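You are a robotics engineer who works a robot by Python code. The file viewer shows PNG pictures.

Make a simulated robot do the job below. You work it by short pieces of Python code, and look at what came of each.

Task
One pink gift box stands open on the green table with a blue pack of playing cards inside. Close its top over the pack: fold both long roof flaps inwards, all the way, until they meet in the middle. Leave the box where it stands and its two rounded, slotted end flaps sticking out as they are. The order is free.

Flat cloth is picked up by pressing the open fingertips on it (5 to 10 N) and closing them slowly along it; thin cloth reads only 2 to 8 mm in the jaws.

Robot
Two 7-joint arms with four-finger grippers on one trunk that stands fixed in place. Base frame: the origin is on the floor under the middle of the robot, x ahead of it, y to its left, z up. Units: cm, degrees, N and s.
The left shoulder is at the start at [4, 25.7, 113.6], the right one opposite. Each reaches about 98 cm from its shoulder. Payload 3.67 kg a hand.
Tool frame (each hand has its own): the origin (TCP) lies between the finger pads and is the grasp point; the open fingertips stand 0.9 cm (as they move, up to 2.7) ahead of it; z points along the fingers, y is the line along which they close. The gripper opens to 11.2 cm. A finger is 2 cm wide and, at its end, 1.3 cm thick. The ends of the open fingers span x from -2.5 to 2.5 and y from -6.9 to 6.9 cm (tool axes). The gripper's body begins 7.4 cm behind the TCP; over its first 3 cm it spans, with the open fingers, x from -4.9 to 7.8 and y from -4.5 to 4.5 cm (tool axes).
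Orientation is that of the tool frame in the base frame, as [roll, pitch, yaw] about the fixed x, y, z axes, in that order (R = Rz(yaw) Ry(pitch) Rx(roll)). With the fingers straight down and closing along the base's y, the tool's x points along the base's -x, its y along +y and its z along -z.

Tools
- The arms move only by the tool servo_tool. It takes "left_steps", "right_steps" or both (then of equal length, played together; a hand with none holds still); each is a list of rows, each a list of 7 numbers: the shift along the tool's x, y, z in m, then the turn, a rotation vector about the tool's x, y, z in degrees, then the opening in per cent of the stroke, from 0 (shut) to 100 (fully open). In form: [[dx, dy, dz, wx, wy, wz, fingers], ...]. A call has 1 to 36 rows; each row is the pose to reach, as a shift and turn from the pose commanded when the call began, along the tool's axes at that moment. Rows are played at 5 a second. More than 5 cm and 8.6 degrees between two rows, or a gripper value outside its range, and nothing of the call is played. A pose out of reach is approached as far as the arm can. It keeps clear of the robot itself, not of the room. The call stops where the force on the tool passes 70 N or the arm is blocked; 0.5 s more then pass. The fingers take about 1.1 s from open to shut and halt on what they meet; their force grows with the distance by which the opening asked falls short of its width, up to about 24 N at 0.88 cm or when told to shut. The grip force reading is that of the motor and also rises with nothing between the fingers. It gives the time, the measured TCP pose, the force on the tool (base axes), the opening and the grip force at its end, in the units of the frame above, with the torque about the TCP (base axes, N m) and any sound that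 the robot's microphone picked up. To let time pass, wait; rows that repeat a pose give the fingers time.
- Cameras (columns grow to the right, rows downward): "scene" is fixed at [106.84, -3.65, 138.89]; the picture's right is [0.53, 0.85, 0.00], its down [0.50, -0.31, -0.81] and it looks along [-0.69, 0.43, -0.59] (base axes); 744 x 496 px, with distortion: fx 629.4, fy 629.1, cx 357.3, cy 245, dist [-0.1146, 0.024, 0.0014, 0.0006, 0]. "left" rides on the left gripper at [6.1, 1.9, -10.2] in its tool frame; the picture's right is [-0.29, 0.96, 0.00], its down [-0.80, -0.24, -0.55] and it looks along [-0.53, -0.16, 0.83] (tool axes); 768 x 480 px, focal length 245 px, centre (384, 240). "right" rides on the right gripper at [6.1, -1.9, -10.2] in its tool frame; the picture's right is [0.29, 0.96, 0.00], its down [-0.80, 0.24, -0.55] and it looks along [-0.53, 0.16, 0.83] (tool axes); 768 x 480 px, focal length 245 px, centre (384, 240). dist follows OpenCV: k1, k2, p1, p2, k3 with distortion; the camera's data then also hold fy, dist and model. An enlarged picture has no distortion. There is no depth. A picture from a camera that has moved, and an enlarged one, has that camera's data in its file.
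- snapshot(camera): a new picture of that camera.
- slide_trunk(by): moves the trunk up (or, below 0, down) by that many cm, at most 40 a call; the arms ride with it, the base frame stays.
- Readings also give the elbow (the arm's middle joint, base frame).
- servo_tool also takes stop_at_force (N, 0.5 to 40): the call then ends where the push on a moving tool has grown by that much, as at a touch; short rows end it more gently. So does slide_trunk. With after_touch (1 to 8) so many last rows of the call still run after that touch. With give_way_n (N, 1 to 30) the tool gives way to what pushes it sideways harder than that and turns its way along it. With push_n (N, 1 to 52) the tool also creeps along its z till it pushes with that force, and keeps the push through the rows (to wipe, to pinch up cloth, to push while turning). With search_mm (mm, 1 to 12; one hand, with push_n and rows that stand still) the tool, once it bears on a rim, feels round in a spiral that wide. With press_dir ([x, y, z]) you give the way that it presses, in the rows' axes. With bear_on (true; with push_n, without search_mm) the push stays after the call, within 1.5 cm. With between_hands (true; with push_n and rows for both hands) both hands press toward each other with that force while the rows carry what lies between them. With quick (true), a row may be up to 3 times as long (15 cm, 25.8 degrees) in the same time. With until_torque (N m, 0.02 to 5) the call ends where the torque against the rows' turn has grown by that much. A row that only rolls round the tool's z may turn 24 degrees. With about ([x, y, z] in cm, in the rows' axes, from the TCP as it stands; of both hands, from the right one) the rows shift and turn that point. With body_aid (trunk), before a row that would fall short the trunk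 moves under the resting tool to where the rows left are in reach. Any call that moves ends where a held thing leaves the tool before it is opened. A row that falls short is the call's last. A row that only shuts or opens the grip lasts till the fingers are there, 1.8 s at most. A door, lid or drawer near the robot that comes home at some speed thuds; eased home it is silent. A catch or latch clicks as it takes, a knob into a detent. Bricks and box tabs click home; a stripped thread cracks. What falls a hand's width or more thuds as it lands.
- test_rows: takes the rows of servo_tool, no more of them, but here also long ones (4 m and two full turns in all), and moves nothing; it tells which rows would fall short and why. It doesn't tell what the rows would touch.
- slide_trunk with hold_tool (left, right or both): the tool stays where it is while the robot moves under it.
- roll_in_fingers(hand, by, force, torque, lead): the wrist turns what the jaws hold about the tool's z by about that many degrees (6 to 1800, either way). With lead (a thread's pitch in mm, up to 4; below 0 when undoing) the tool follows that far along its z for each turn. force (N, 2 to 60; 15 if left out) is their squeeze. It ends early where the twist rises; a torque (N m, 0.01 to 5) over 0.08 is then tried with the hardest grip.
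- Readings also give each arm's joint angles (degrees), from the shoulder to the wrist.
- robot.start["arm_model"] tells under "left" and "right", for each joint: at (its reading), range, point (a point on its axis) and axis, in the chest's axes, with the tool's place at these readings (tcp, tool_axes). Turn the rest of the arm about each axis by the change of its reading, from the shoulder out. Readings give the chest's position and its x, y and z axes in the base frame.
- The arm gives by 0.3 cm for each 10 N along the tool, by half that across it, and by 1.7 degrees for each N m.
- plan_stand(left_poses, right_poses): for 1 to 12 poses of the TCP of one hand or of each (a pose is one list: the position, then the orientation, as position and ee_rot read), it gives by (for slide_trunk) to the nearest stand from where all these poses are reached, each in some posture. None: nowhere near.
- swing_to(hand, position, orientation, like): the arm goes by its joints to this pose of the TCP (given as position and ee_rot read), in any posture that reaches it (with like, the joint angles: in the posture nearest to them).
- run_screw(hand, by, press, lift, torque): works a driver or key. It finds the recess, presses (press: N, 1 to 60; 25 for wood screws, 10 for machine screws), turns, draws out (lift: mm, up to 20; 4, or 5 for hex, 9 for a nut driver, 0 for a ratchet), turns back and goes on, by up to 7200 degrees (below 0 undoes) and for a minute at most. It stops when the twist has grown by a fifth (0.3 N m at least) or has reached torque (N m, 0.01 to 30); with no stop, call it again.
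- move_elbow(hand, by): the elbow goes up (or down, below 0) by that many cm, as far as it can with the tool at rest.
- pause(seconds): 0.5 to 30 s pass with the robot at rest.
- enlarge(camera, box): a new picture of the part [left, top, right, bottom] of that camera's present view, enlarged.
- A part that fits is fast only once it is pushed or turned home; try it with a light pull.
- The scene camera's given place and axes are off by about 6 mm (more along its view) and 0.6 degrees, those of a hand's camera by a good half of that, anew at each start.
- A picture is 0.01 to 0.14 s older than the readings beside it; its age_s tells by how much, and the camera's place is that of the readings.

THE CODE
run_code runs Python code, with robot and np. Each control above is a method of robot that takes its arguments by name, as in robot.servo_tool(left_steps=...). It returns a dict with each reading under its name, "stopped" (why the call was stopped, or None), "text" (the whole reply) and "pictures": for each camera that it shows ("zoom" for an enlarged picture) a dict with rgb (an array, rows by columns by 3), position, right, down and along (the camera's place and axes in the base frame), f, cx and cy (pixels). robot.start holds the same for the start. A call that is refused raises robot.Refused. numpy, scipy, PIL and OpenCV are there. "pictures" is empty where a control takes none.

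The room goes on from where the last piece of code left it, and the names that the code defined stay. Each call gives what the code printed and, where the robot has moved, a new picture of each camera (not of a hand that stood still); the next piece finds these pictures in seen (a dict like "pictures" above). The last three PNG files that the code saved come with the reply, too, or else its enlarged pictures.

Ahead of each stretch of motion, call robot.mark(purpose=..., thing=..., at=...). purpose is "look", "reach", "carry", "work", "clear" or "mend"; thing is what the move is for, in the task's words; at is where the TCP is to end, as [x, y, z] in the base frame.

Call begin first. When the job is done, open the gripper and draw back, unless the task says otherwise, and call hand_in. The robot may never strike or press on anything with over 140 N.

Request:
begin()

```text
The code runs in /workdir/runs/start0.
clock: 0.0
left_position: [48.46, 51.85, 106.79]
left_ee_rot: [179.9, -0.1, -179.9]
left_force: [0.1, 0.1, -0.7]
left_torque: [0.01, -0.05, 0.04]
left_gripper_width: 11.2
left_grasp_force: 0.1
left_joint angles: [64.8, 79.7, -40.3, 100.1, 89.8, -115.1, 18.4]
left_elbow: [12.71, 59.94, 112.21]
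right_position: [50.68, 2.39, 107.73]
right_ee_rot: [-179.9, -0.1, -179.9]
right_force: [-0.8, -0.3, 0.8]
right_torque: [-0.02, 0.0, -0.01]
right_gripper_width: 11.2
right_grasp_force: 0.1
right_joint angles: [92.5, 17.8, -70.4, 93.2, -86.4, 110.1, -103.5]
right_elbow: [38.17, -33.39, 116.49]
trunk travel left (down, up): [-25.6, 25.8]
chest position: [0.45, 0.35, 113.49]
chest axes: [[1.0, 0.0004, -0.0044], [-0.0004, 1.0, -0.0021], [0.0044, 0.0021, 1.0]]
at 0 s; pictures: scene, right, left
```

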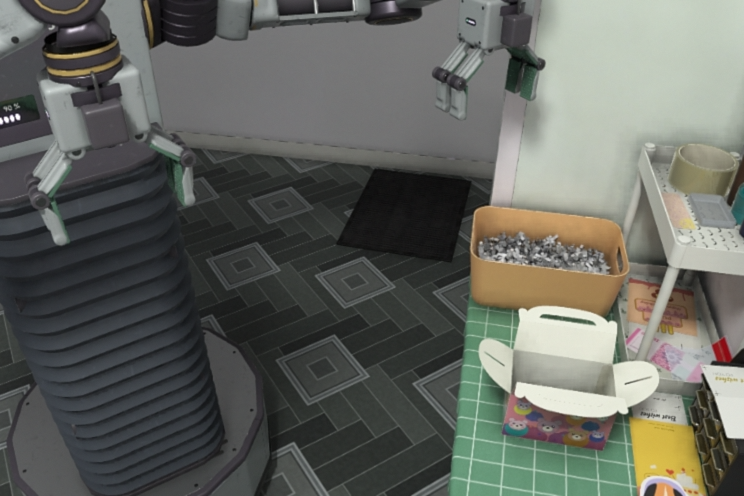

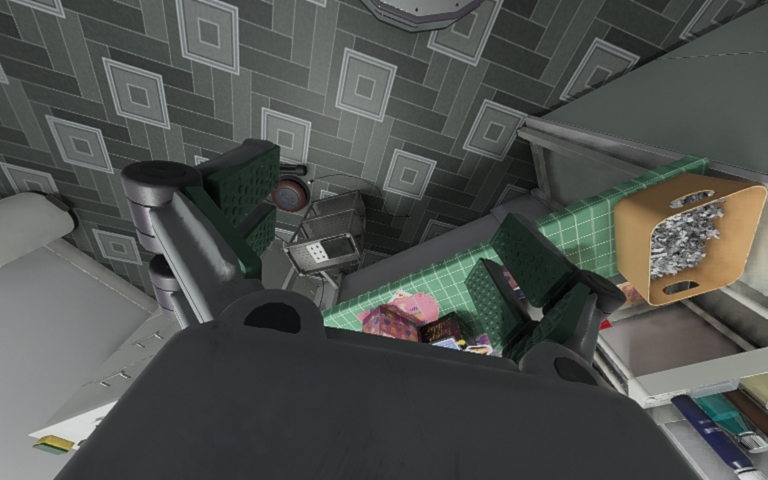

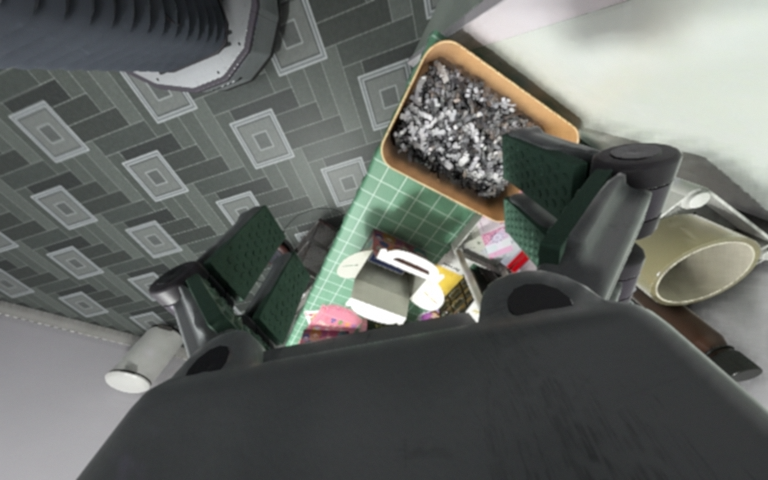

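```python
import json
from PIL import Image
print(robot.start.keys())
for k,v in robot.start['pictures'].items():
    print(k,{a:(b if a!='rgb' else b.shape) for a,b in v.items()})
print(robot.start['arm_model'])
z1=robot.enlarge(camera='scene',box=[460,280,680,470])
z2=robot.enlarge(camera='left',box=[320,215,470,335])
for z in (z1,z2):
    print({a:(b if a!='rgb' else b.shape) for a,b in z['pictures']['zoom'].items()})
    print(z['text'])
```

```text
dict_keys(['stopped', 'text', 'clock', 'left_position', 'left_ee_rot', 'left_force', 'left_torque', 'left_gripper_width', 'left_grasp_force', 'left_joint angles', 'left_elbow', 'right_position', 'right_ee_rot', 'right_force', 'right_torque', 'right_gripper_width', 'right_grasp_force', 'right_joint angles', 'right_elbow', 'trunk travel left (down, up)', 'chest position', 'chest axes', 'pictures', 'arm_model'])
scene {'position': array([106.84,  -3.65, 138.89]), 'right': array([0.5318, 0.8469, 0.    ]), 'down': array([ 0.4959, -0.3114, -0.8106]), 'along': array([-0.6864,  0.4311, -0.5856]), 'f': 629.4, 'cx': 357.3, 'cy': 245.0, 'fy': 629.1, 'dist': array([-0.1146,  0.024 ,  0.0014,  0.0006,  0.    ]), 'model': 'radial', 'age_s': 0.095, 'rgb': (496, 744, 3)}
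right {'position': array([ 44.58,   0.56, 117.97]), 'right': array([-0.2887,  0.9574, -0.001 ]), 'down': array([0.7982, 0.2412, 0.5522]), 'along': array([ 0.5288,  0.1586, -0.8338]), 'f': 245.4, 'cx': 384.0, 'cy': 240.0, 'age_s': 0.023, 'rgb': (480, 768, 3)}
left {'position': array([ 42.45,  53.65, 116.86]), 'right': array([0.2864, 0.9581, 0.0011]), 'down': array([ 0.7985, -0.2393,  0.5524]), 'along': array([ 0.5296, -0.1573, -0.8336]), 'f': 245.4, 'cx': 384.0, 'cy': 240.0, 'age_s': 0.033, 'rgb': (480, 768, 3)}
{'left': {'at': [64.83, 79.71, -40.31, 100.06, 89.77, -115.08, 18.38], 'range': [[-66.0, 170.0], [-23.0, 147.0], [-147.0, 147.0], [2.0, 144.0], [-164.0, 164.0], [-115.0, 115.0], [-172.0, 172.0]], 'point': [[3.51, 17.87, 0.15], [3.51, 25.41, 0.16], [5.21, 35.79, -0.61], [12.1, 59.63, -1.04], [24.08, 59.03, 4.45], [47.35, 51.25, 16.12], [47.39, 51.27, 10.62]], 'axis': [[0.0, -1.0, -0.0021], [0.4214, -0.0019, 0.9069], [-0.1619, -0.9841, 0.0732], [0.4078, -0.1343, -0.9031], [-0.8565, 0.2865, -0.4294], [-0.3147, -0.9492, -0.0055], [-0.0075, -0.0033, 1.0]], 'slides': [False, False, False, False, False, False, False], 'tcp': [47.51, 51.32, -6.03], 'tool_axes': [[-1.0, -0.0006, -0.0075], [-0.0006, 1.0, 0.0033], [0.0075, 0.0033, -1.0]]}, 'right': {'at': [92.51, 17.75, -70.4, 93.22, -86.44, 110.08, -103.53], 'range': [[-66.0, 170.0], [-23.0, 147.0], [-147.0, 147.0], [2.0, 144.0], [-164.0, 164.0], [-115.0, 115.0], [-172.0, 172.0]], 'point': [[3.51, -18.35, 0.07], [3.51, -25.89, 0.05], [13.54, -29.11, 0.53], [37.82, -33.72, 2.78], [43.71, -22.88, 7.43], [49.6, 1.91, 16.88], [49.65, 1.92, 11.38]], 'axis': [[0.0, -1.0, -0.0021], [0.0482, 0.0021, -0.9988], [0.9513, -0.305, 0.0453], [-0.1476, -0.3214, 0.9354], [0.2169, 0.9122, 0.3477], [-0.9723, 0.2338, -0.0067], [0.0076, 0.003,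 -1.0]], 'slides': [False, False, False, False, False, False, False], 'tcp': [49.77, 1.97, -5.27], 'tool_axes': [[-1.0, -0.0002, -0.0076], [-0.0003, 1.0, 0.003], [0.0076, 0.003, -1.0]]}}
{'position': array([106.84,  -3.65, 138.89]), 'right': array([0.5318, 0.8469, 0.    ]), 'down': array([ 0.4959, -0.3114, -0.8106]), 'along': array([-0.6864,  0.4311, -0.5856]), 'f': 1577.0, 'cx': -179.2, 'cy': -88.0, 'age_s': 0.095, 'rgb': (500, 744, 3)}
2.51 times; it has an f, cx and cy of its own
{'position': array([ 42.45,  53.65, 116.86]), 'right': array([0.2864, 0.9581, 0.0011]), 'down': array([ 0.7985, -0.2393,  0.5524]), 'along': array([ 0.5296, -0.1573, -0.8336]), 'f': 981.8, 'cx': 340.0, 'cy': 100.0, 'age_s': 0.033, 'rgb': (480, 768, 3)}
4.00 times; it has an f, cx and cy of its own
at 0 s; pictures: 002_zoom.png, 003_zoom.png
```

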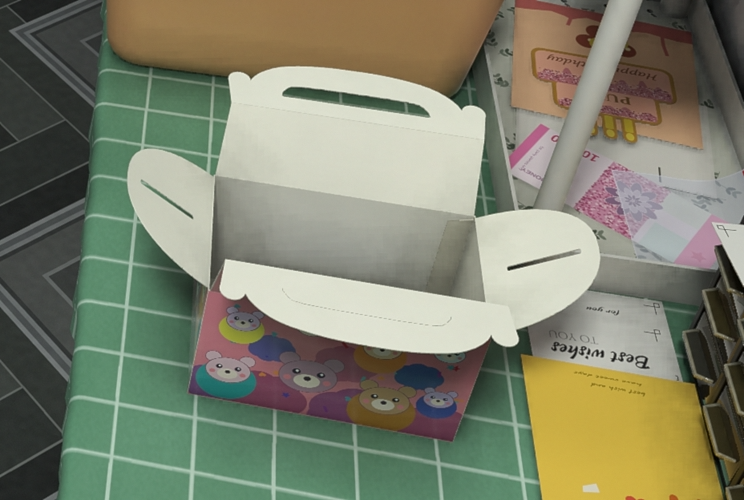

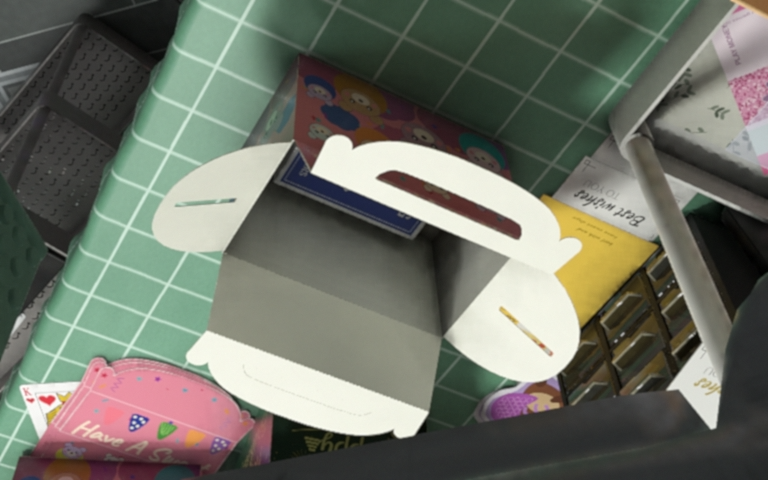

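```python
z3=robot.enlarge(camera='scene',box=[470,295,670,455])
z4=robot.enlarge(camera='left',box=[330,225,455,330])
z5=robot.enlarge(camera='right',box=[440,220,640,360])
for z in (z3,z4,z5):
    print({a:(b if a!='rgb' else b.shape) for a,b in z['pictures']['zoom'].items()})
S=z3['pictures']['zoom'];L=z4['pictures']['zoom']
Image.fromarray(S['rgb']).resize((S['rgb'].shape[1]*2,S['rgb'].shape[0]*2),Image.LANCZOS).save('S2.png')
Image.fromarray(L['rgb']).resize((L['rgb'].shape[1]*2,L['rgb'].shape[0]*2),Image.LANCZOS).save('L2.png')
Image.fromarray(z5['pictures']['zoom']['rgb']).save('R2.png')
```

```text
{'position': array([106.84,  -3.65, 138.89]), 'right': array([0.5318, 0.8469, 0.    ]), 'down': array([ 0.4959, -0.3114, -0.8106]), 'along': array([-0.6864,  0.4311, -0.5856]), 'f': 1872.7, 'cx': -280.3, 'cy': -149.4, 'age_s': 0.095, 'rgb': (500, 744, 3)}
{'position': array([ 42.45,  53.65, 116.86]), 'right': array([0.2864, 0.9581, 0.0011]), 'down': array([ 0.7985, -0.2393,  0.5524]), 'along': array([ 0.5296, -0.1573, -0.8336]), 'f': 1122.0, 'cx': 345.1, 'cy': 68.6, 'age_s': 0.033, 'rgb': (480, 768, 3)}
{'position': array([ 44.58,   0.56, 117.97]), 'right': array([-0.2887,  0.9574, -0.001 ]), 'down': array([0.7982, 0.2412, 0.5522]), 'along': array([ 0.5288,  0.1586, -0.8338]), 'f': 841.5, 'cx': -150.9, 'cy': 68.6, 'age_s': 0.023, 'rgb': (480, 768, 3)}
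at 0 s; pictures: S2.png, L2.png, R2.png
```

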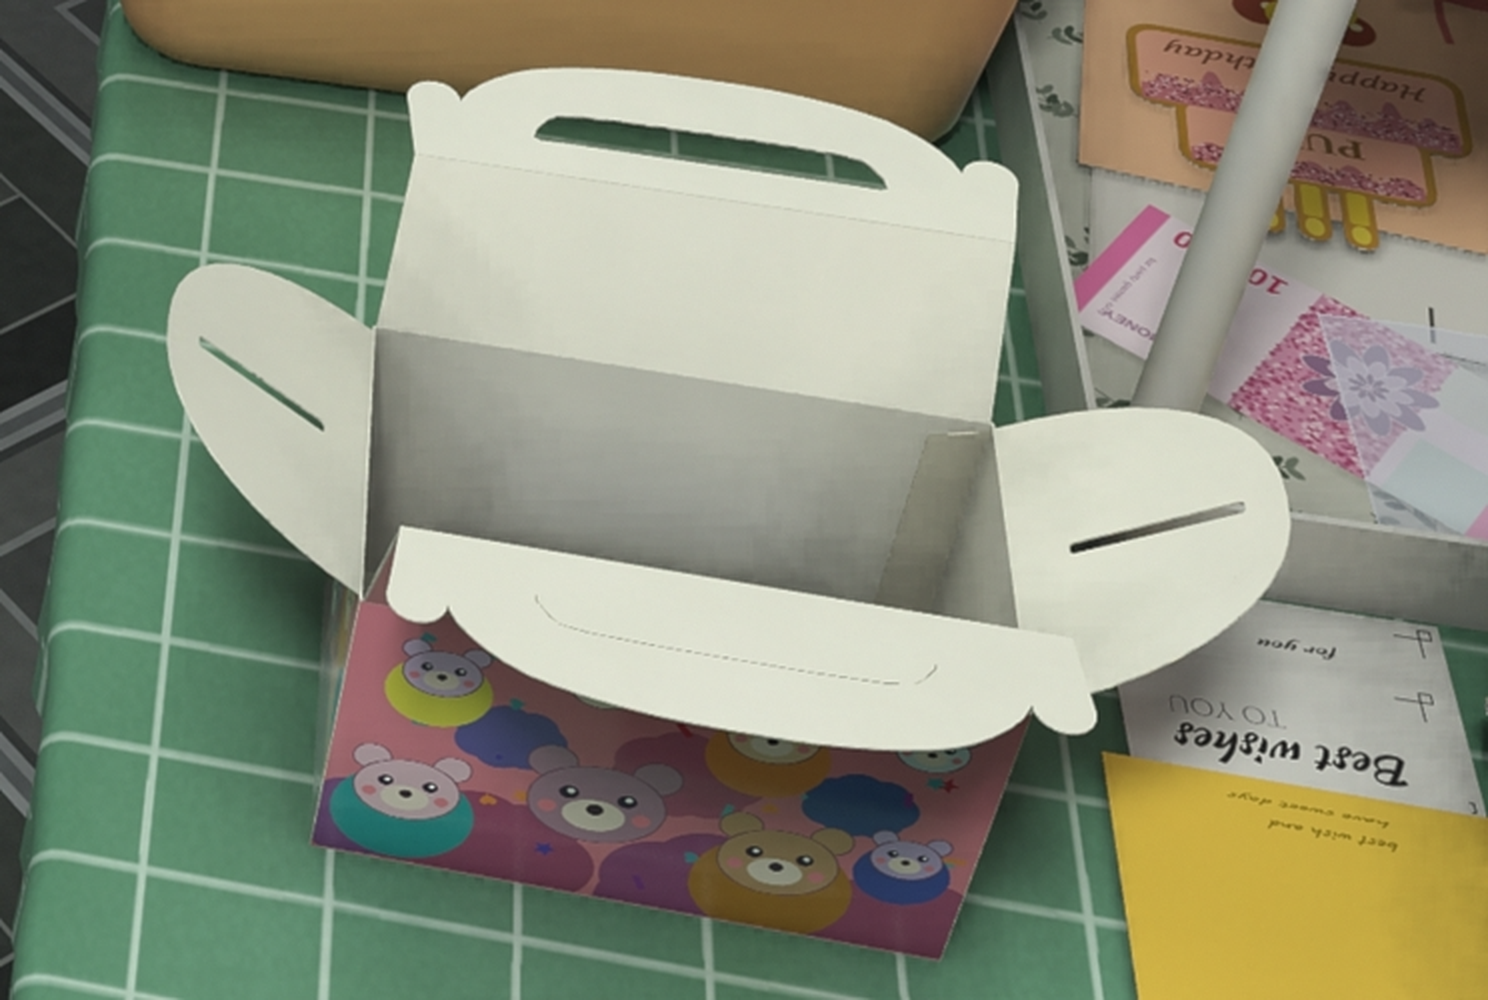

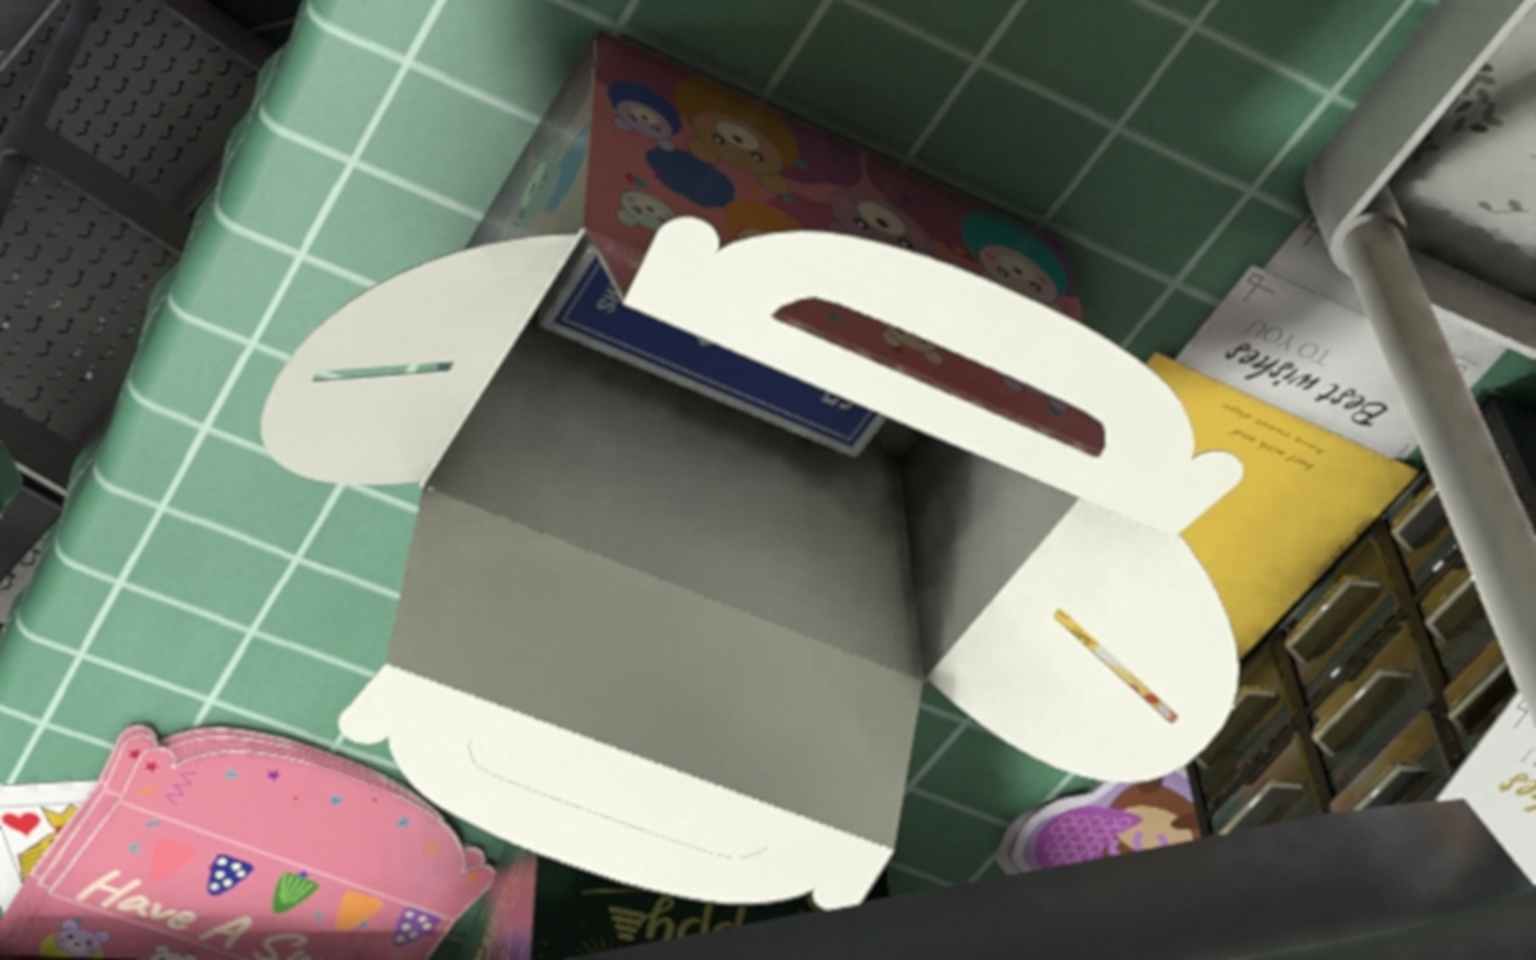

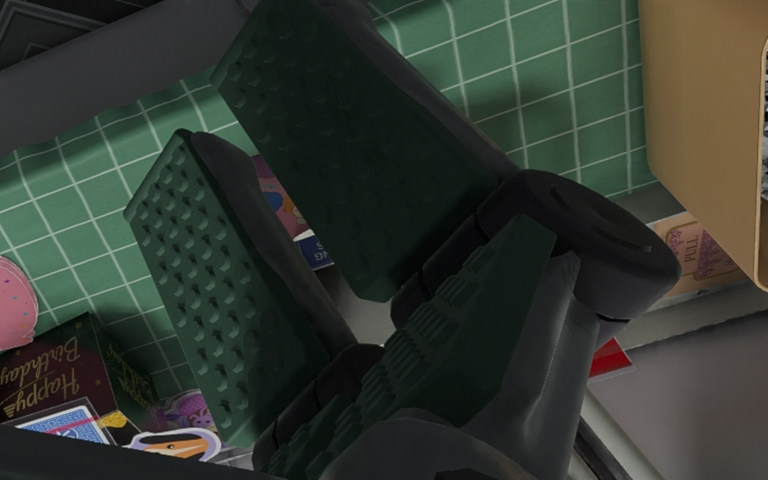

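```python
def ray(c,u,v,s=1):
    u=(u+0.5)/s-0.5 if s!=1 else u; v=(v+0.5)/s-0.5 if s!=1 else v
    d=c['along']+c['right']*(u-c['cx'])/c['f']+c['down']*(v-c['cy'])/c.get('fy',c['f'])
    return np.array(c['position'],float),d/np.linalg.norm(d)
def tri(rs):
    A=np.zeros((3,3));b=np.zeros(3)
    for p,d in rs:
        M=np.eye(3)-np.outer(d,d);A+=M;b+=M@p
    x=np.linalg.solve(A,b)
    return x,[np.linalg.norm((np.eye(3)-np.outer(d,d))@(x-p)) for p,d in rs]
def onz(r,z):
    p,d=r;return p+d*(z-p[2])/d[2]
def proj(c,X,s=1):
    q=np.array(X)-c['position'];z=q@c['along']
    return np.array([(c['cx']+c['f']*(q@c['right'])/z+0.5)*s-0.5,(c['cy']+c['f']*(q@c['down'])/z+0.5)*s-0.5])
pts={'AhL':((376,328),(585,230)),'BhL':((362,599),(428,487)),'AcL':((416,153),(625,302)),'AcR':((1015,241),(1182,533)),
'BcL':((400,526),(388,665)),'BcR':((1073,638),(892,850)),'sL1':((202,340),(315,378)),'sL0':((324,428),(452,367)),'sR0':((1071,549),(1058,612)),'sR1':((1244,507),(1176,719)),
'AnL':((461,100),(718,251)),'AnR':((962,175),(1194,459)),'BnL':((448,606),(389,737)),'BnR':((1032,706),(813,891)),'AholeL':((535,138),(773,317)),'AholeR':((887,190),(1102,457))}
P={}
for k,(a,b) in pts.items():
    P[k],e=tri([ray(S,*a,2),ray(L,*b,2)]);print(k,P[k].round(2),np.round(e,2))
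zh=(P['AhL'][2]+P['BhL'][2])/2
print('AhR',onz(ray(S,993,424,2),zh),'BhR',onz(ray(L,925,682,2),zh))
for z in (72,73,74,75,76,77,78):
    print(z,onz(ray(S,311,845,2),z).round(2),onz(ray(S,940,959,2),z).round(2),onz(ray(L,597,35,2),z).round(2))
```

```text
AhL [67.99 44.31 79.74] [0.53 0.53]
BhL [73.53 38.75 79.81] [0.44 0.44]
AcL [67.15 45.51 83.63] [0.52 0.52]
AcR [75.94 54.38 83.58] [0.36 0.36]
BcL [74.78 37.8  83.71] [0.45 0.45]
BcR [83.58 46.48 83.72] [0.39 0.39]
sL1 [68.05 38.79 82.46] [0.55 0.55]
sL0 [70.03 40.74 80.49] [0.53 0.53]
sR0 [80.69 51.33 80.46] [0.39 0.39]
sR1 [82.7 53.3 82.4] [0.36 0.36]
AnL [66.47 47.51 83.68] [0.51 0.51]
AnR [74.02 54.97 83.63] [0.39 0.39]
BnL [76.76 37.08 83.81] [0.46 0.46]
BnR [84.27 44.43 83.85] [0.37 0.37]
AholeL [68.24 48.04 83.66] [0.47 0.47]
AholeR [73.46 53.25 83.62] [0.4 0.4]
AhR [77.33925888 53.8965077  79.77423902] BhR [82.38228209 47.53666351 79.77423902]
72 [73.81 39.15 72.  ] [82.9  48.27 72.  ] [67.58 43.92 72.  ]
73 [74.3  38.51 73.  ] [83.26 47.49 73.  ] [67.02 44.13 73.  ]
74 [74.8  37.87 74.  ] [83.62 46.72 74.  ] [66.46 44.35 74.  ]
75 [75.29 37.23 75.  ] [83.98 45.94 75.  ] [65.9  44.57 75.  ]
76 [75.79 36.59 76.  ] [84.33 45.17 76.  ] [65.34 44.78 76.  ]
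77 [76.28 35.95 77.  ] [84.69 44.39 77.  ] [64.78 45.   77.  ]
78 [76.77 35.31 78.  ] [85.05 43.61 78.  ] [64.22 45.22 78.  ]
at 0 s; pictures: none, as the robot has not moved
```

```python
import cv2
from scipy.spatial.transform import Rotation as Rot, Slerp
S0=robot.start['pictures']['scene'];L0=robot.start['pictures']['left'];R0=robot.start['pictures']['right']
def rayS(u,v,c=S0):
    K=np.array([[c['f'],0,c['cx']],[0,c['fy'],c['cy']],[0,0,1]])
    x,y=cv2.undistortPoints(np.array([[[u,v]]],float),K,c['dist'])[0,0]
    d=c['along']+x*c['right']+y*c['down'];return c['position'],d/np.linalg.norm(d)
C=np.array([75.35,46.03,0]);ang=np.radians(44.9)
U=np.array([np.cos(ang),np.sin(ang),0]);V=np.array([np.sin(ang),-np.cos(ang),0]);Z=np.array([0,0,1.])
def tob(X): X=np.array(X)-C;return np.array([X@U,X@V,X[2]])
def frb(u,v,z): return C+u*U+v*V+z*Z
for k in P: print(k,tob(P[k]).round(2))
x,e=tri([rayS(684,239),ray(L0,697,198)]);print('shelf corner',x,e,tob(x))
print('A tip',[tob(onz(ray(S,*p,2),83.9)).round(2) for p in [(650,73),(720,82),(790,95)]],'A crease',tob(onz(ray(S,416,153,2),83.9)))
print('B tip',[tob(onz(ray(S,*p,2),84)).round(2) for p in [(660,720),(730,734),(800,744)]],'B crease',tob(onz(ray(S,400,526,2),84)))
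def Rtool(th):
    th=np.radians(th);z=np.sin(th)*U-np.cos(th)*Z;y=-V;return np.column_stack([np.cross(y,z),y,z])
def pose_of(r,h='left'): return np.array(r[h+'_position'],float),Rot.from_euler('xyz',r[h+'_ee_rot'],degrees=True).as_matrix()
def mkrows(p0,R0_,poses):
    rows=[]
    for p,R,g in poses:
        rows.append([*(R0_.T@(p-p0)/100),*Rot.from_matrix(R0_.T@R).as_rotvec(degrees=True),g])
    return [[float(a) for a in r] for r in rows]
p0,Rs=pose_of(robot.start)
for th in (10,15,20,25):
    ps=[(frb(0,-3.8,92),Rtool(th),100),(frb(0.5,-3.8,84.5),Rtool(th),100),(frb(0.5,6,86),Rtool(th),100),(frb(0.5,0,86),Rtool(th),100),(frb(-2,0,98),Rtool(th),100)]
    print(th,robot.test_rows(left_steps=mkrows(p0,Rs,ps))['text'])
z6=robot.enlarge(camera='scene',box=[500,120,744,496])
z7=robot.enlarge(camera='right',box=[330,270,520,380])
```

```text
AhL [-6.43 -3.97 79.74]
BhL [-6.42  3.87 79.81]
AcL [-6.17 -5.43 83.63]
AcR [ 6.31 -5.49 83.58]
BcL [-6.22  5.42 83.71]
BcR [ 6.15  5.5  83.72]
sL1 [-1.029e+01 -3.000e-02  8.246e+01]
sL0 [-7.500e+00 -1.000e-02  8.049e+01]
sR0 [7.520e+00 2.000e-02 8.046e+01]
sR1 [1.033e+01 4.000e-02 8.240e+01]
AnL [-5.24 -7.32 83.68]
AnR [ 5.37 -7.27 83.63]
BnL [-5.31  7.33 83.81]
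BnR [ 5.19  7.43 83.85]
AholeL [-3.62 -6.44 83.66]
AholeR [ 3.76 -6.45 83.62]
shelf corner [66.54081705 87.37172688 83.94051685] [np.float64(3.607852301222121), np.float64(3.6078523012221164)] [ 22.94205447 -35.50214392  83.94051685]
A tip [array([-0.71, -9.12, 83.9 ]), array([ 0.78, -9.16, 83.9 ]), array([ 2.26, -9.06, 83.9 ])] A crease [-5.68758212 -5.32659596 83.9       ]
B tip [array([-1.1 ,  9.21, 84.  ]), array([ 0.13,  9.25, 84.  ]), array([ 1.35,  9.2 , 84.  ])] B crease [-5.80511339  5.55696747 84.        ]
10 every row is in reach
15 every row is in reach
20 every row is in reach
25 every row is in reach
at 0 s; pictures: scene, 011_zoom.png, 012_zoom.png
```

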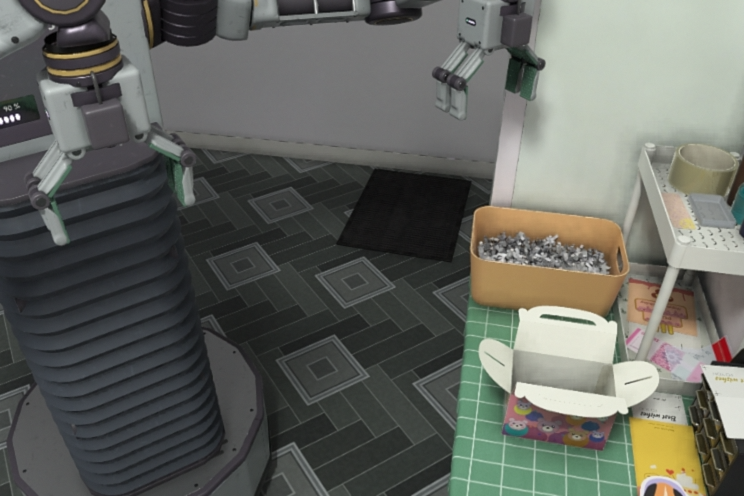

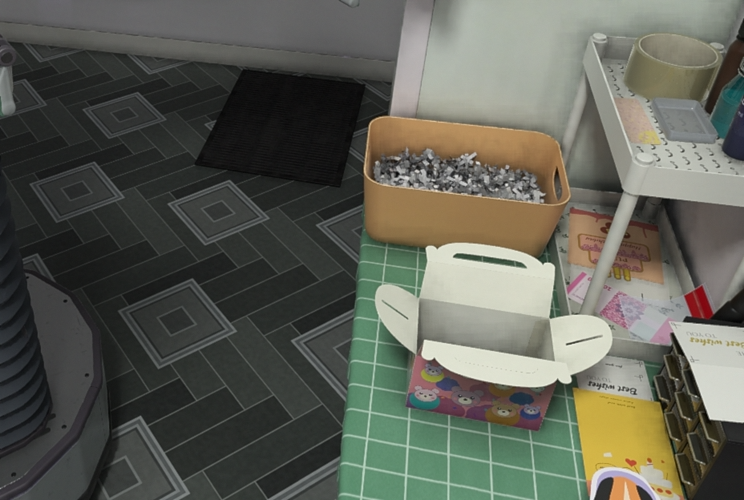

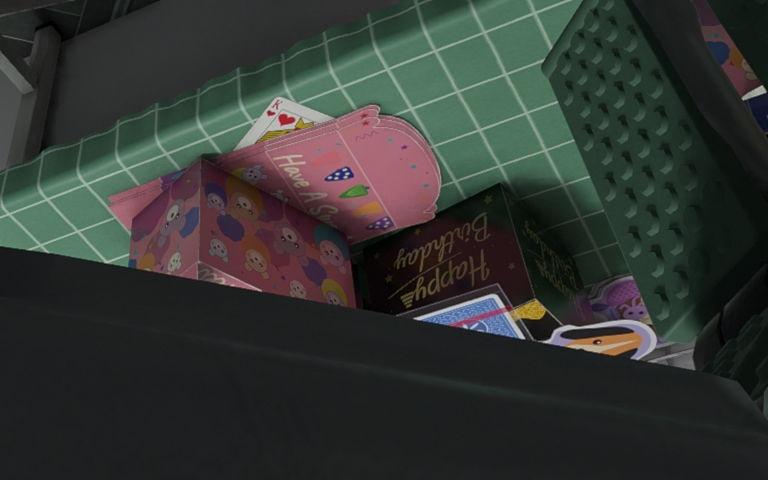

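```python
x,e=tri([rayS(650,147),ray(L0,697,198)]);print('shelf far corner',x,e,tob(x))
print('near corner',tob(onz(rayS(684,239),x[2])))
x2,e=tri([rayS(474,256),ray(L0,384,156)]);print('bin corner',tob(x2),e)
print('black box corner',tob(onz(ray(z7['pictures']['zoom'],500,184),71.8)))
print('start',tob(p0))
TH=15;RT=Rtool(TH)
def bez(ps,t):
    ps=[np.array(p,float) for p in ps]
    while len(ps)>1: ps=[a*(1-t)+b*t for a,b in zip(ps[:-1],ps[1:])]
    return ps[0]
def ease(t): return t*t*(3-2*t)
goal=frb(-1.2,-4.6,90)
sl=Slerp([0,1],Rot.from_matrix([Rs,RT]))
N=15
path=[]
for i in range(1,N+1):
    t=ease(i/N)
    path.append((bez([p0,frb(-7,-8,103),goal],t),sl(t).as_matrix(),100))
rows=mkrows(p0,Rs,path)
print(np.round([tob(p[0]) for p in path],1))
print(robot.test_rows(left_steps=rows)['text'])
```

```text
shelf far corner [59.345222   78.34439781 96.47035134] [np.float64(0.24310691114860306), np.float64(0.2431069111486081)] [ 11.47299289 -34.18689308  96.47035134]
near corner [12.08740417 -9.87897187 96.47035134]
bin corner [-13.06175128 -20.62324415  81.84648046] [np.float64(0.468537091374913), np.float64(0.46853709137490884)]
black box corner [ 3.21091049 19.00335054 71.8       ]
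start [-14.9390857  -23.10342439 106.79      ]
[[-14.7 -22.7 106.7]
 [-14.2 -21.7 106.4]
 [-13.3 -20.1 105.9]
 [-12.2 -18.2 105.2]
 [-11.  -16.1 104.2]
 [ -9.6 -13.9 103. ]
 [ -8.2 -11.9 101.5]
 [ -6.9 -10.   99.8]
 [ -5.5  -8.4  98. ]
 [ -4.4  -7.1  96.1]
 [ -3.3  -6.2  94.3]
 [ -2.4  -5.4  92.6]
 [ -1.8  -5.   91.2]
 [ -1.3  -4.7  90.3]
 [ -1.2  -4.6  90. ]]
every row is in reach
at 0 s; pictures: scene
```

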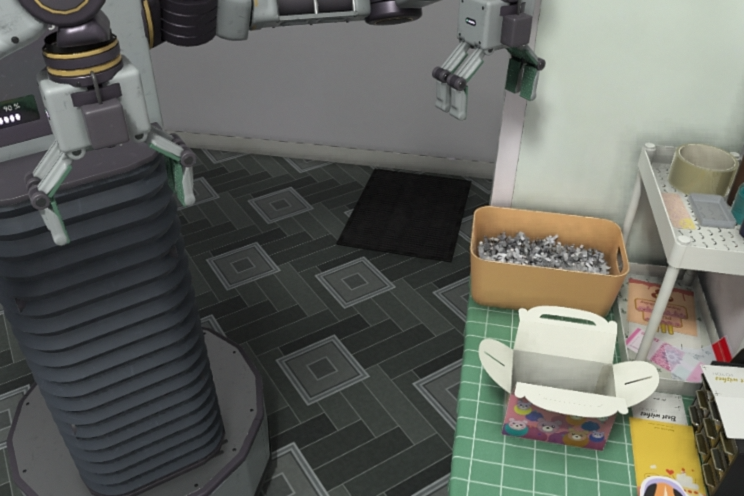

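```python
robot.mark(purpose='reach',thing='long roof flap of the pink gift box',at=[float(a) for a in goal])
r=robot.servo_tool(left_steps=rows)
cmd=(goal.copy(),RT.copy())
print(r['text']);print(tob(r['left_position']))
L1=r['pictures']['left'] if 'left' in r['pictures'] else robot.snapshot(camera='left')['pictures']['left']
def big(c,name,s=2):
    Image.fromarray(c['rgb']).resize((c['rgb'].shape[1]*s,c['rgb'].shape[0]*s),Image.LANCZOS).save(name)
L1z=robot.enlarge(camera='left',box=[130,60,650,385])['pictures']['zoom']
S1z=robot.enlarge(camera='scene',box=[450,220,700,460])['pictures']['zoom']
big(L1z,'a.png');big(S1z,'b.png')
```

```text
clock: 4.0
left_position: [71.19, 48.2, 90.1]
left_ee_rot: [180.0, 15.1, -135.3]
left_force: [0.4, -0.5, -0.1]
left_torque: [-0.02, -0.03, -0.02]
left_gripper_width: 11.2
left_grasp_force: 0.0
left_joint angles: [64.5, 48.6, -50.4, 70.6, 54.3, -94.0, 56.6]
left_elbow: [27.86, 50.55, 104.46]
right_position: [50.77, 2.41, 107.57]
right_ee_rot: [-179.9, -0.1, -179.9]
right_force: [-0.2, 0.1, 0.0]
right_torque: [-0.03, -0.02, 0.0]
right_gripper_width: 11.2
right_grasp_force: 0.0
right_joint angles: [92.5, 17.8, -70.5, 93.4, -86.4, 110.1, -103.4]
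right_elbow: [38.17, -33.39, 116.49]
left joints allow a turn about the tool's z of: [230.0, -120.0]
trunk travel left (down, up): [-25.6, 25.8]
chest position: [0.61, 0.26, 113.55]
chest axes: [[1.0, 0.0, -0.0052], [0.0, 1.0, -0.0017], [0.0052, 0.0017, 1.0]]
[-1.41495242 -4.47352318 90.1       ]
at 4 s; pictures: scene, left, a.png, b.png
```

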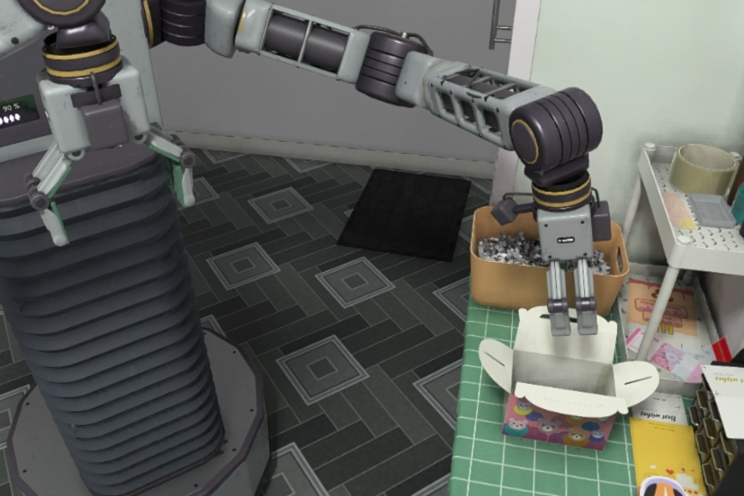

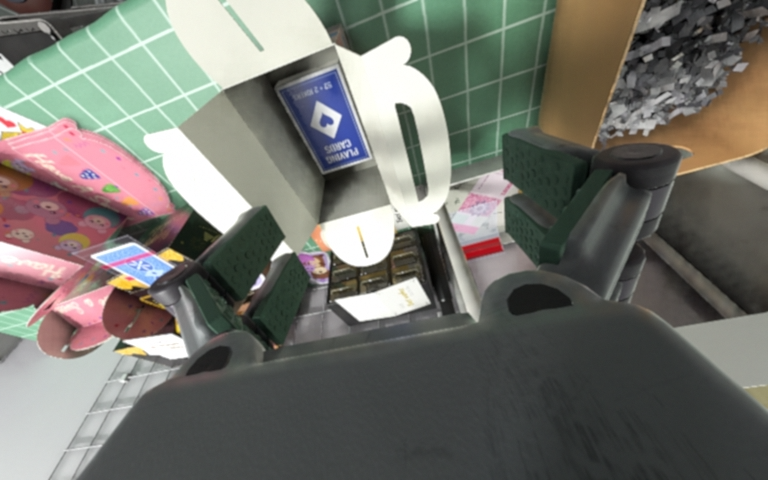

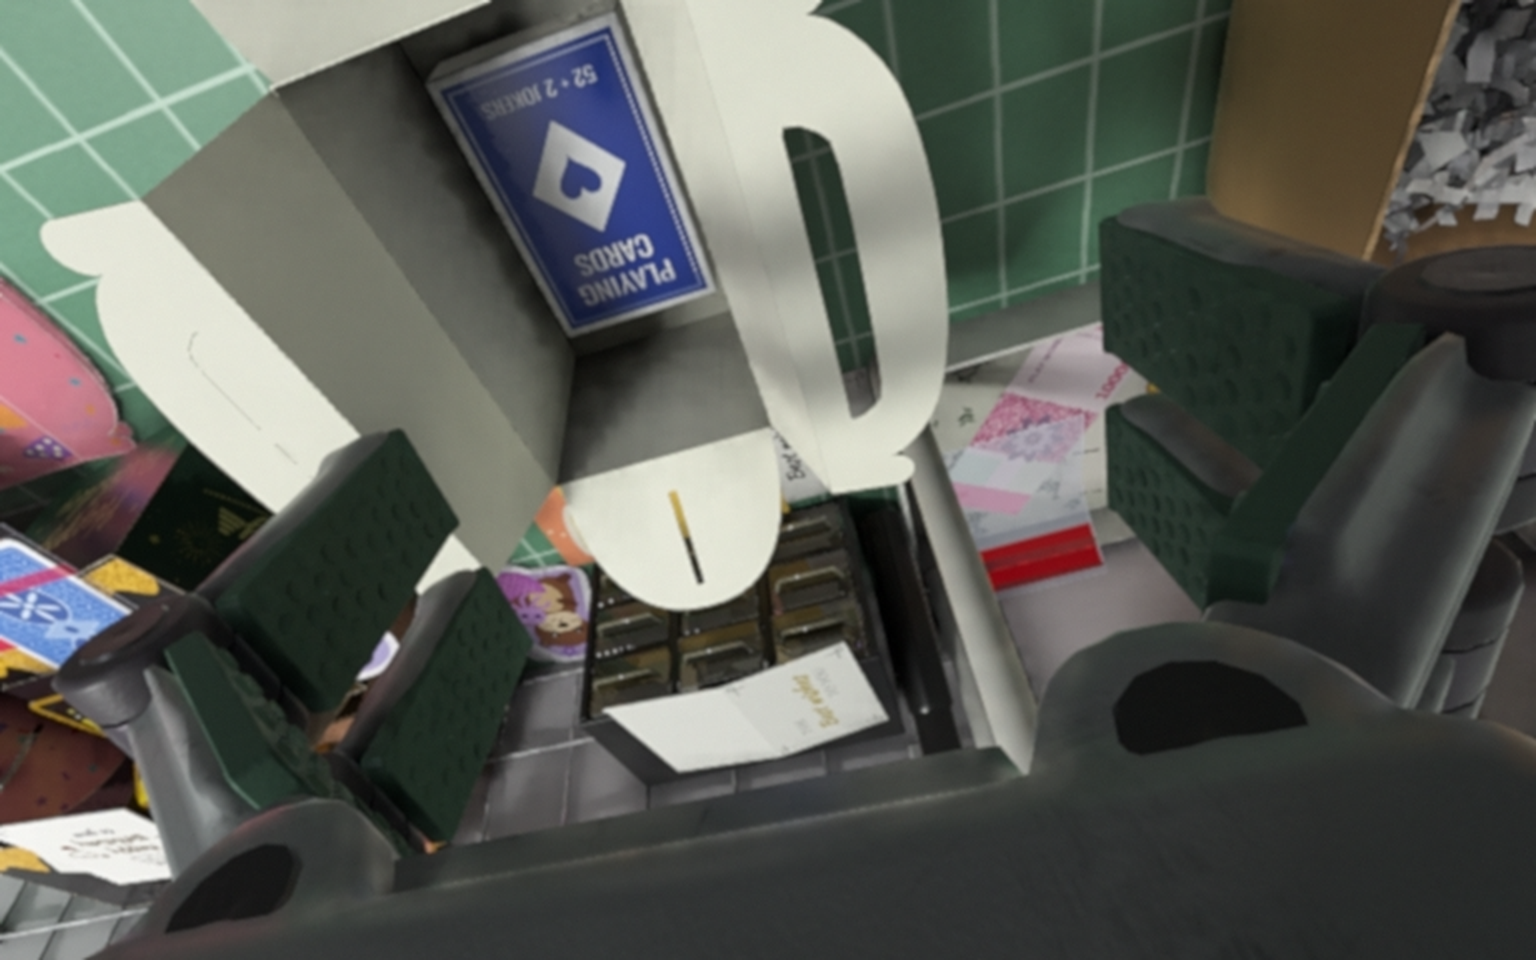

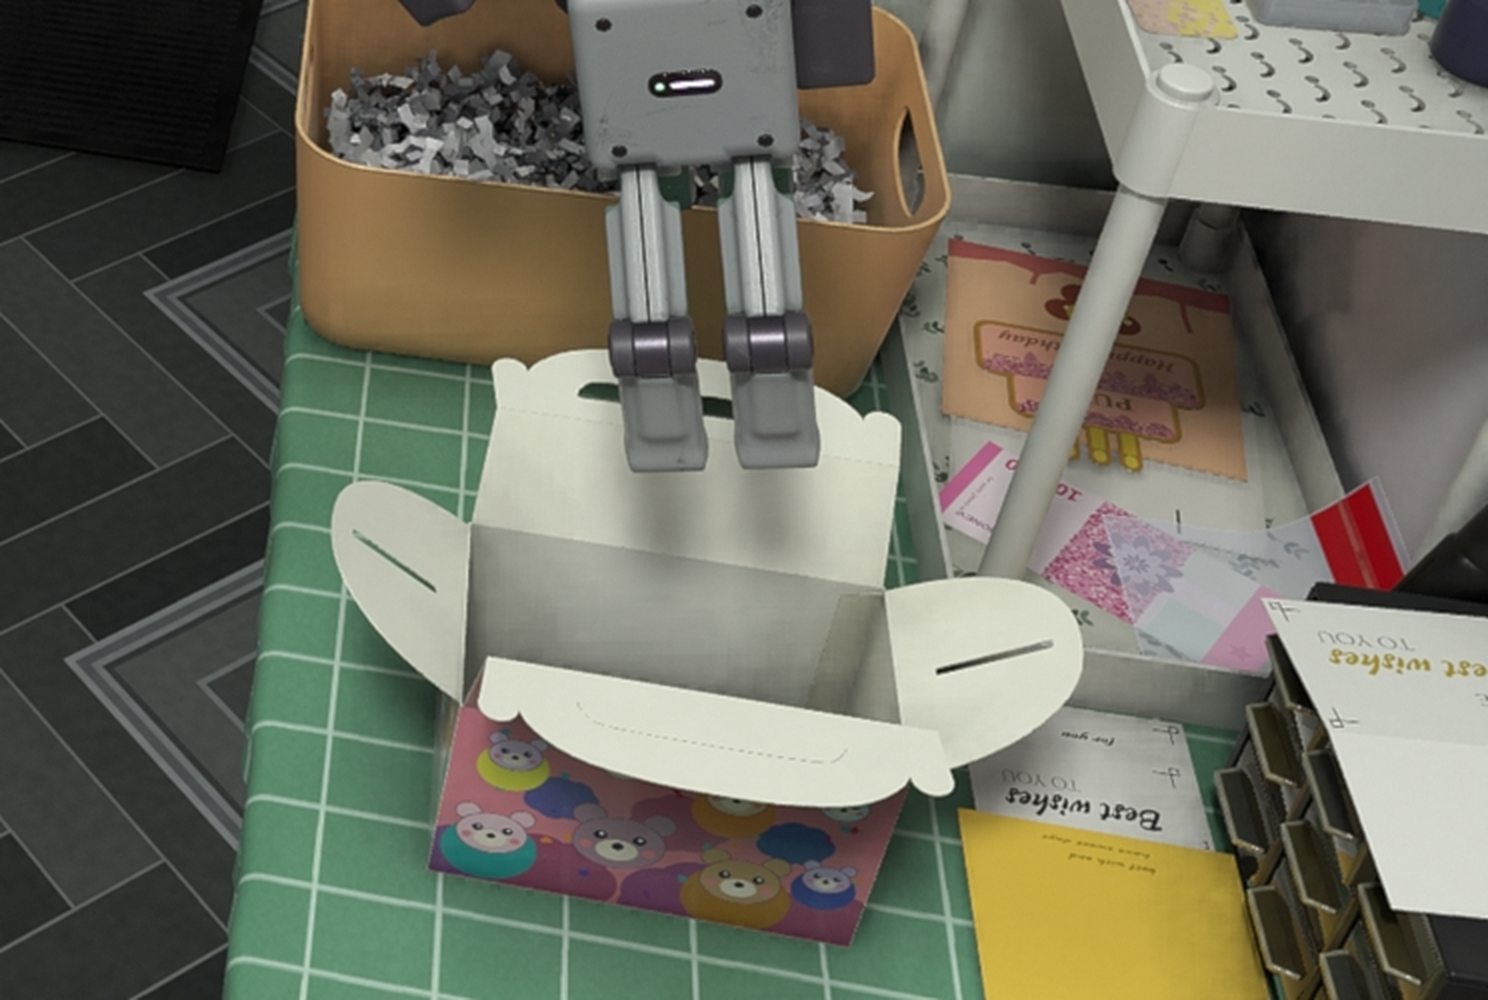

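```python
L1y=robot.enlarge(camera='left',box=[110,0,500,244])['pictures']['zoom']
big(L1y,'a.png')
r1=r
```

```text
at 4 s; pictures: a.png
```

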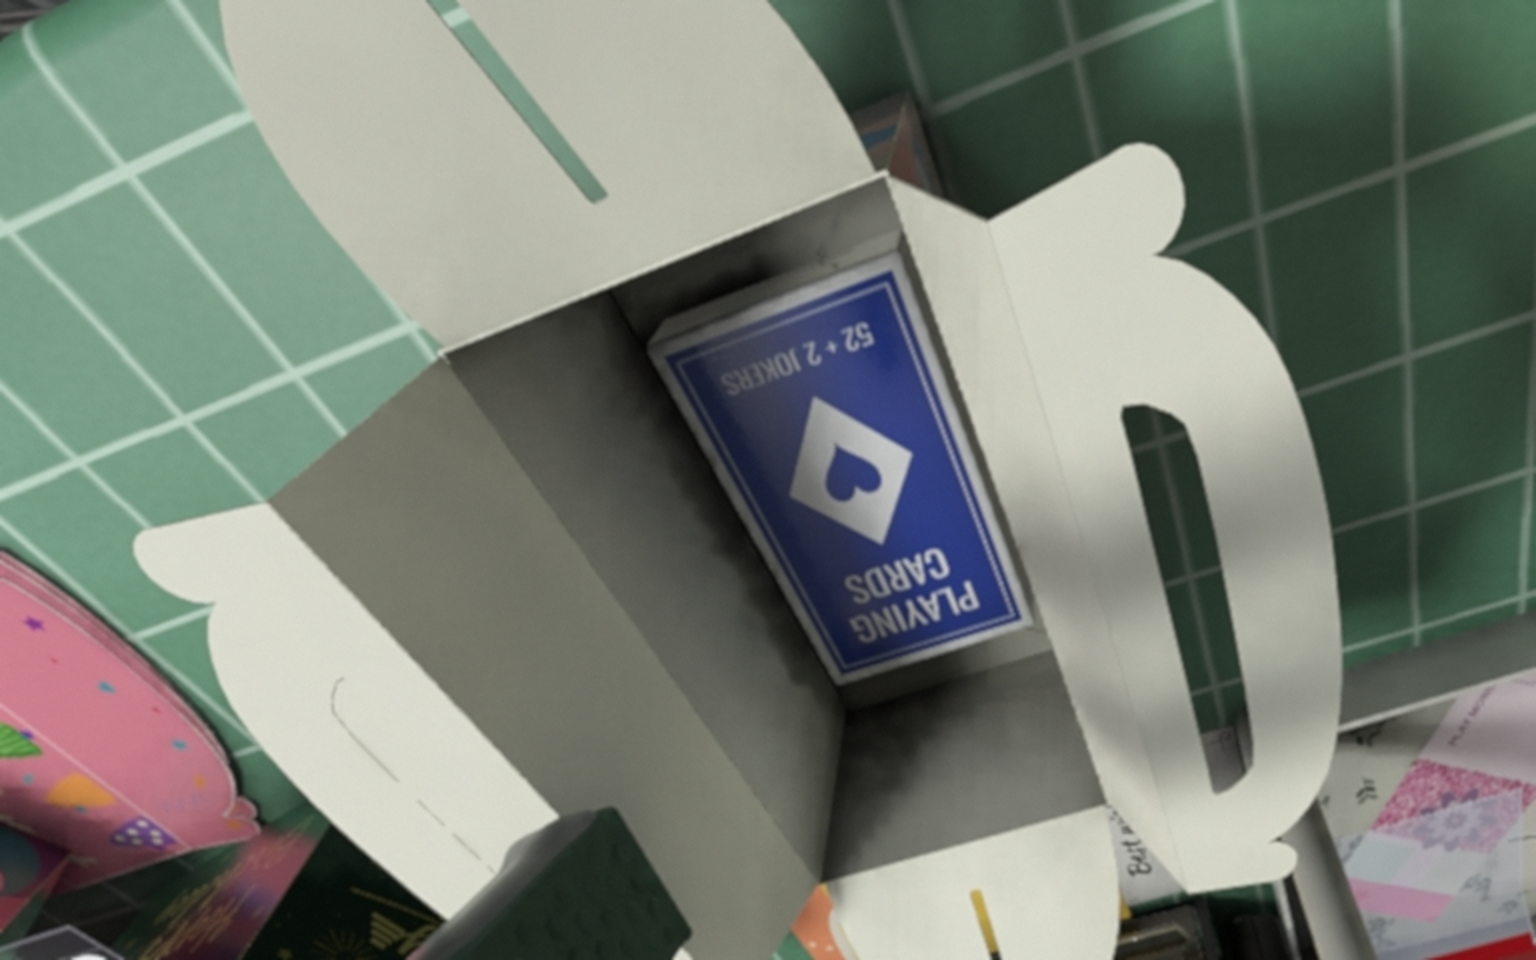

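```python
from scipy.optimize import least_squares
obs=[]
for k,(a,b) in pts.items(): obs+= [(k,'S',S,a),(k,'L',L,b)]
obs+=[('AhR','S',S,(993,424)),('BhR','L',L,(925,682)),('Abot','L',L,(597,35))]
for k,a in {'AhL':(887,175),'BhL':(442,354),'AcL':(989,220),'BcL':(266,502),'AnL':(1155,254),'BnL':(214,603),'AcR':(1187,892),'AnR':(1273,841),'AhR':(1108,805),'BhR':(822,884),'AholeL':(1122,407),'AholeR':(1214,795),'sL0':(600,200),'sR0':(977,891),'Abot':(908,92)}.items(): obs.append((k,'L',L1y,a))
obs.append(('sR1','L',L1z,(701,583)))
names=sorted({o[0] for o in obs})
def adj(c,d):
    A=np.column_stack([c['right'],c['down'],c['along']]);B=A@Rot.from_rotvec(d[3:],degrees=True).as_matrix()
    n=dict(c);n['position']=c['position']+A@d[:3];n['right'],n['down'],n['along']=B.T;return n
X0=np.concatenate([np.zeros(12)]+[tri([ray(o[2],*o[3],2) for o in obs if o[0]==k])[0] for k in names])
def res(x):
    d={'S':x[:6],'L':x[6:12]};Q=dict(zip(names,x[12:].reshape(-1,3)));out=[]
    for k,t,c,a in obs: out+=list((proj(adj(c,d[t]),Q[k],2)-a)/3)
    return np.r_[out,x[:3]/[.4,.4,.7],x[3:6]/.4,x[6:9]/.22,x[9:12]/.25]
sol=least_squares(res,X0);dS,dL=sol.x[:6],sol.x[6:12];print(dS.round(2),dL.round(2),np.sqrt(np.mean(sol.fun**2)))
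Q=dict(zip(names,sol.x[12:].reshape(-1,3)))
for k in names: print(k,tob(Q[k]).round(2))
zc=Q['AnL'][2]
print('A edge',[tob(onz(ray(adj(L1y,dL),*p,2),zc)).round(2) for p in [(1270,330),(1305,410),(1325,490),(1337,580),(1342,660),(1338,740)]])
print('B edge',[tob(onz(ray(adj(L1y,dL),*p,2),Q['BnL'][2])).round(2) for p in [(225,690),(270,755),(330,820),(400,882)]])
# fingertip corners in the tool frame
pt,Rt=pose_of(r1)
for a,y in [((1102,222),5.6),((1104,350),5.6),((1108,410),5.6),((1109,507),5.6),((400,430),-5.6),((458,525),-5.6),((485,568),-5.6),((533,642),-5.6)]:
    o=[]
    for cam in (L1z,adj(L1z,dL)):
        p,d=ray(cam,*a,2);p=Rt.T@(p-pt);d=Rt.T@d;o.append((p+d*(0.9-p[2])/d[2]).round(2))
    print(o)
```

```text
[-0.49 -0.01 -0.55  0.06 -0.59  0.29] [-0.12  0.22  0.38  0.2  -0.25 -0.01] 0.43381185939785155
Abot [-7.29 -3.8  72.05]
AcL [-6.94 -5.28 83.63]
AcR [ 5.45 -5.3  83.55]
AhL [-7.2  -3.79 79.71]
AhR [ 5.67 -3.75 79.74]
AholeL [-4.41 -6.31 83.67]
AholeR [ 2.92 -6.29 83.62]
AnL [-6.01 -7.16 83.7 ]
AnR [ 4.51 -7.16 83.64]
BcL [-6.93  5.56 83.6 ]
BcR [ 5.39  5.58 83.58]
BhL [-7.2   4.06 79.73]
BhR [ 5.59  3.94 79.83]
BnL [-6.02  7.47 83.69]
BnR [ 4.45  7.51 83.69]
sL0 [-8.25  0.16 80.42]
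sL1 [-11.02   0.16  82.4 ]
sR0 [ 6.7   0.13 80.37]
sR1 [ 9.5   0.14 82.3 ]
A edge [array([-4.72, -8.44, 83.7 ]), array([-3.58, -8.78, 83.7 ]), array([-2.36, -8.94, 83.7 ]), array([-0.85, -8.98, 83.7 ]), array([ 0.66, -8.93, 83.7 ]), array([ 2.35, -8.71, 83.7 ])]
B edge [array([-4.82,  8.63, 83.69]), array([-3.61,  9.05, 83.69]), array([-2.15,  9.3 , 83.69]), array([-0.5 ,  9.34, 83.69])]
[array([2.78, 6.08, 0.9 ]), array([2.54, 5.73, 0.9 ])]
[array([0.84, 6.05, 0.9 ]), array([0.64, 5.69, 0.9 ])]
[array([-0.23,  6.08,  0.9 ]), array([-0.4 ,  5.72,  0.9 ])]
[array([-2.17,  6.05,  0.9 ]), array([-2.29,  5.68,  0.9 ])]
[array([ 2.8 , -5.24,  0.9 ]), array([ 2.57, -5.39,  0.9 ])]
[array([ 0.83, -5.26,  0.9 ]), array([ 0.64, -5.41,  0.9 ])]
[array([-0.18, -5.26,  0.9 ]), array([-0.34, -5.4 ,  0.9 ])]
[array([-2.13, -5.22,  0.9 ]), array([-2.25, -5.36,  0.9 ])]
at 4 s; pictures: none, as the robot has not moved
```

```python
C=frb(-0.63,0.30,0)
HZ=79.75;HV=3.9;RR=6.59
s15,c15=np.sin(np.radians(TH)),np.cos(np.radians(TH))
def adv(w,l=6.0):
    h0=5.6-np.sqrt(l*l-(l-1.8)**2);return 2.7-l+np.sqrt(l*l-(w/2-h0)**2)
def tipP(vc,ztip,w=11.2,u=0.25):
    a=adv(w);return frb(u-a*s15,vc,ztip+a*c15)
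def arcA(a,ov):
    a=np.radians(a);return tipP(-HV-RR*np.sin(a)+5.6,HZ+RR*np.cos(a)-ov)
def go(path,**k):
    global cmd
    r=robot.servo_tool(left_steps=mkrows(cmd[0],cmd[1],path),**k)
    cmd=(path[-1][0].copy(),path[-1][1].copy()) if not r['stopped'] else pose_of(r)
    print('stopped',r['stopped'],'cmd',tob(cmd[0]).round(2),'at',tob(r['left_position']).round(2),r['left_ee_rot'],'F',r['left_force'],'w',r['left_gripper_width'],r['left_grasp_force'],[l for l in r['text'].split('\n') if 'sound' in l or 'heard' in l])
    return r
def look():
    a=robot.enlarge(camera='left',box=[150,0,650,312])['pictures']['zoom']
    b=robot.enlarge(camera='scene',box=[470,295,670,455])['pictures']['zoom']
    big(a,'a.png');big(b,'b.png');return a,b
ps=[tipP(-4.7,88.4,u=0),tipP(-4.55,86.9,u=.15),tipP(-4.4,85.2),tipP(-4.3,83.8),tipP(-4.2,82.9),tipP(-3.95,82.6)]
ps+=[arcA(a,ov) for a,ov in [(53,1.1),(49,1.02),(45,.95),(41,.88),(37,.8),(33,.75)]]
print(np.round([tob(p) for p in ps],2),tob(cmd[0]))
robot.mark(purpose='work',thing='long roof flap of the pink gift box',at=[float(a) for a in ps[-1]])
r2=go([(p,RT,100) for p in ps])
L2,S2=look()
```

```text
[[-2.300e-01 -4.700e+00  8.927e+01]
 [-8.000e-02 -4.550e+00  8.777e+01]
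 [ 2.000e-02 -4.400e+00  8.607e+01]
 [ 2.000e-02 -4.300e+00  8.467e+01]
 [ 2.000e-02 -4.200e+00  8.377e+01]
 [ 2.000e-02 -3.950e+00  8.347e+01]
 [ 2.000e-02 -3.560e+00  8.349e+01]
 [ 2.000e-02 -3.270e+00  8.392e+01]
 [ 2.000e-02 -2.960e+00  8.433e+01]
 [ 2.000e-02 -2.620e+00  8.471e+01]
 [ 2.000e-02 -2.270e+00  8.508e+01]
 [ 2.000e-02 -1.890e+00  8.540e+01]] [-0.57 -4.9  90.  ]
stopped None cmd [ 2.00e-02 -1.89e+00  8.54e+01] at [-0.09 -1.91 85.52] [179.9, 15.0, -135.3] F [0.7, 0.0, -0.2] w 11.2 0.0 []
at 7 s; pictures: scene, left, a.png, b.png
```

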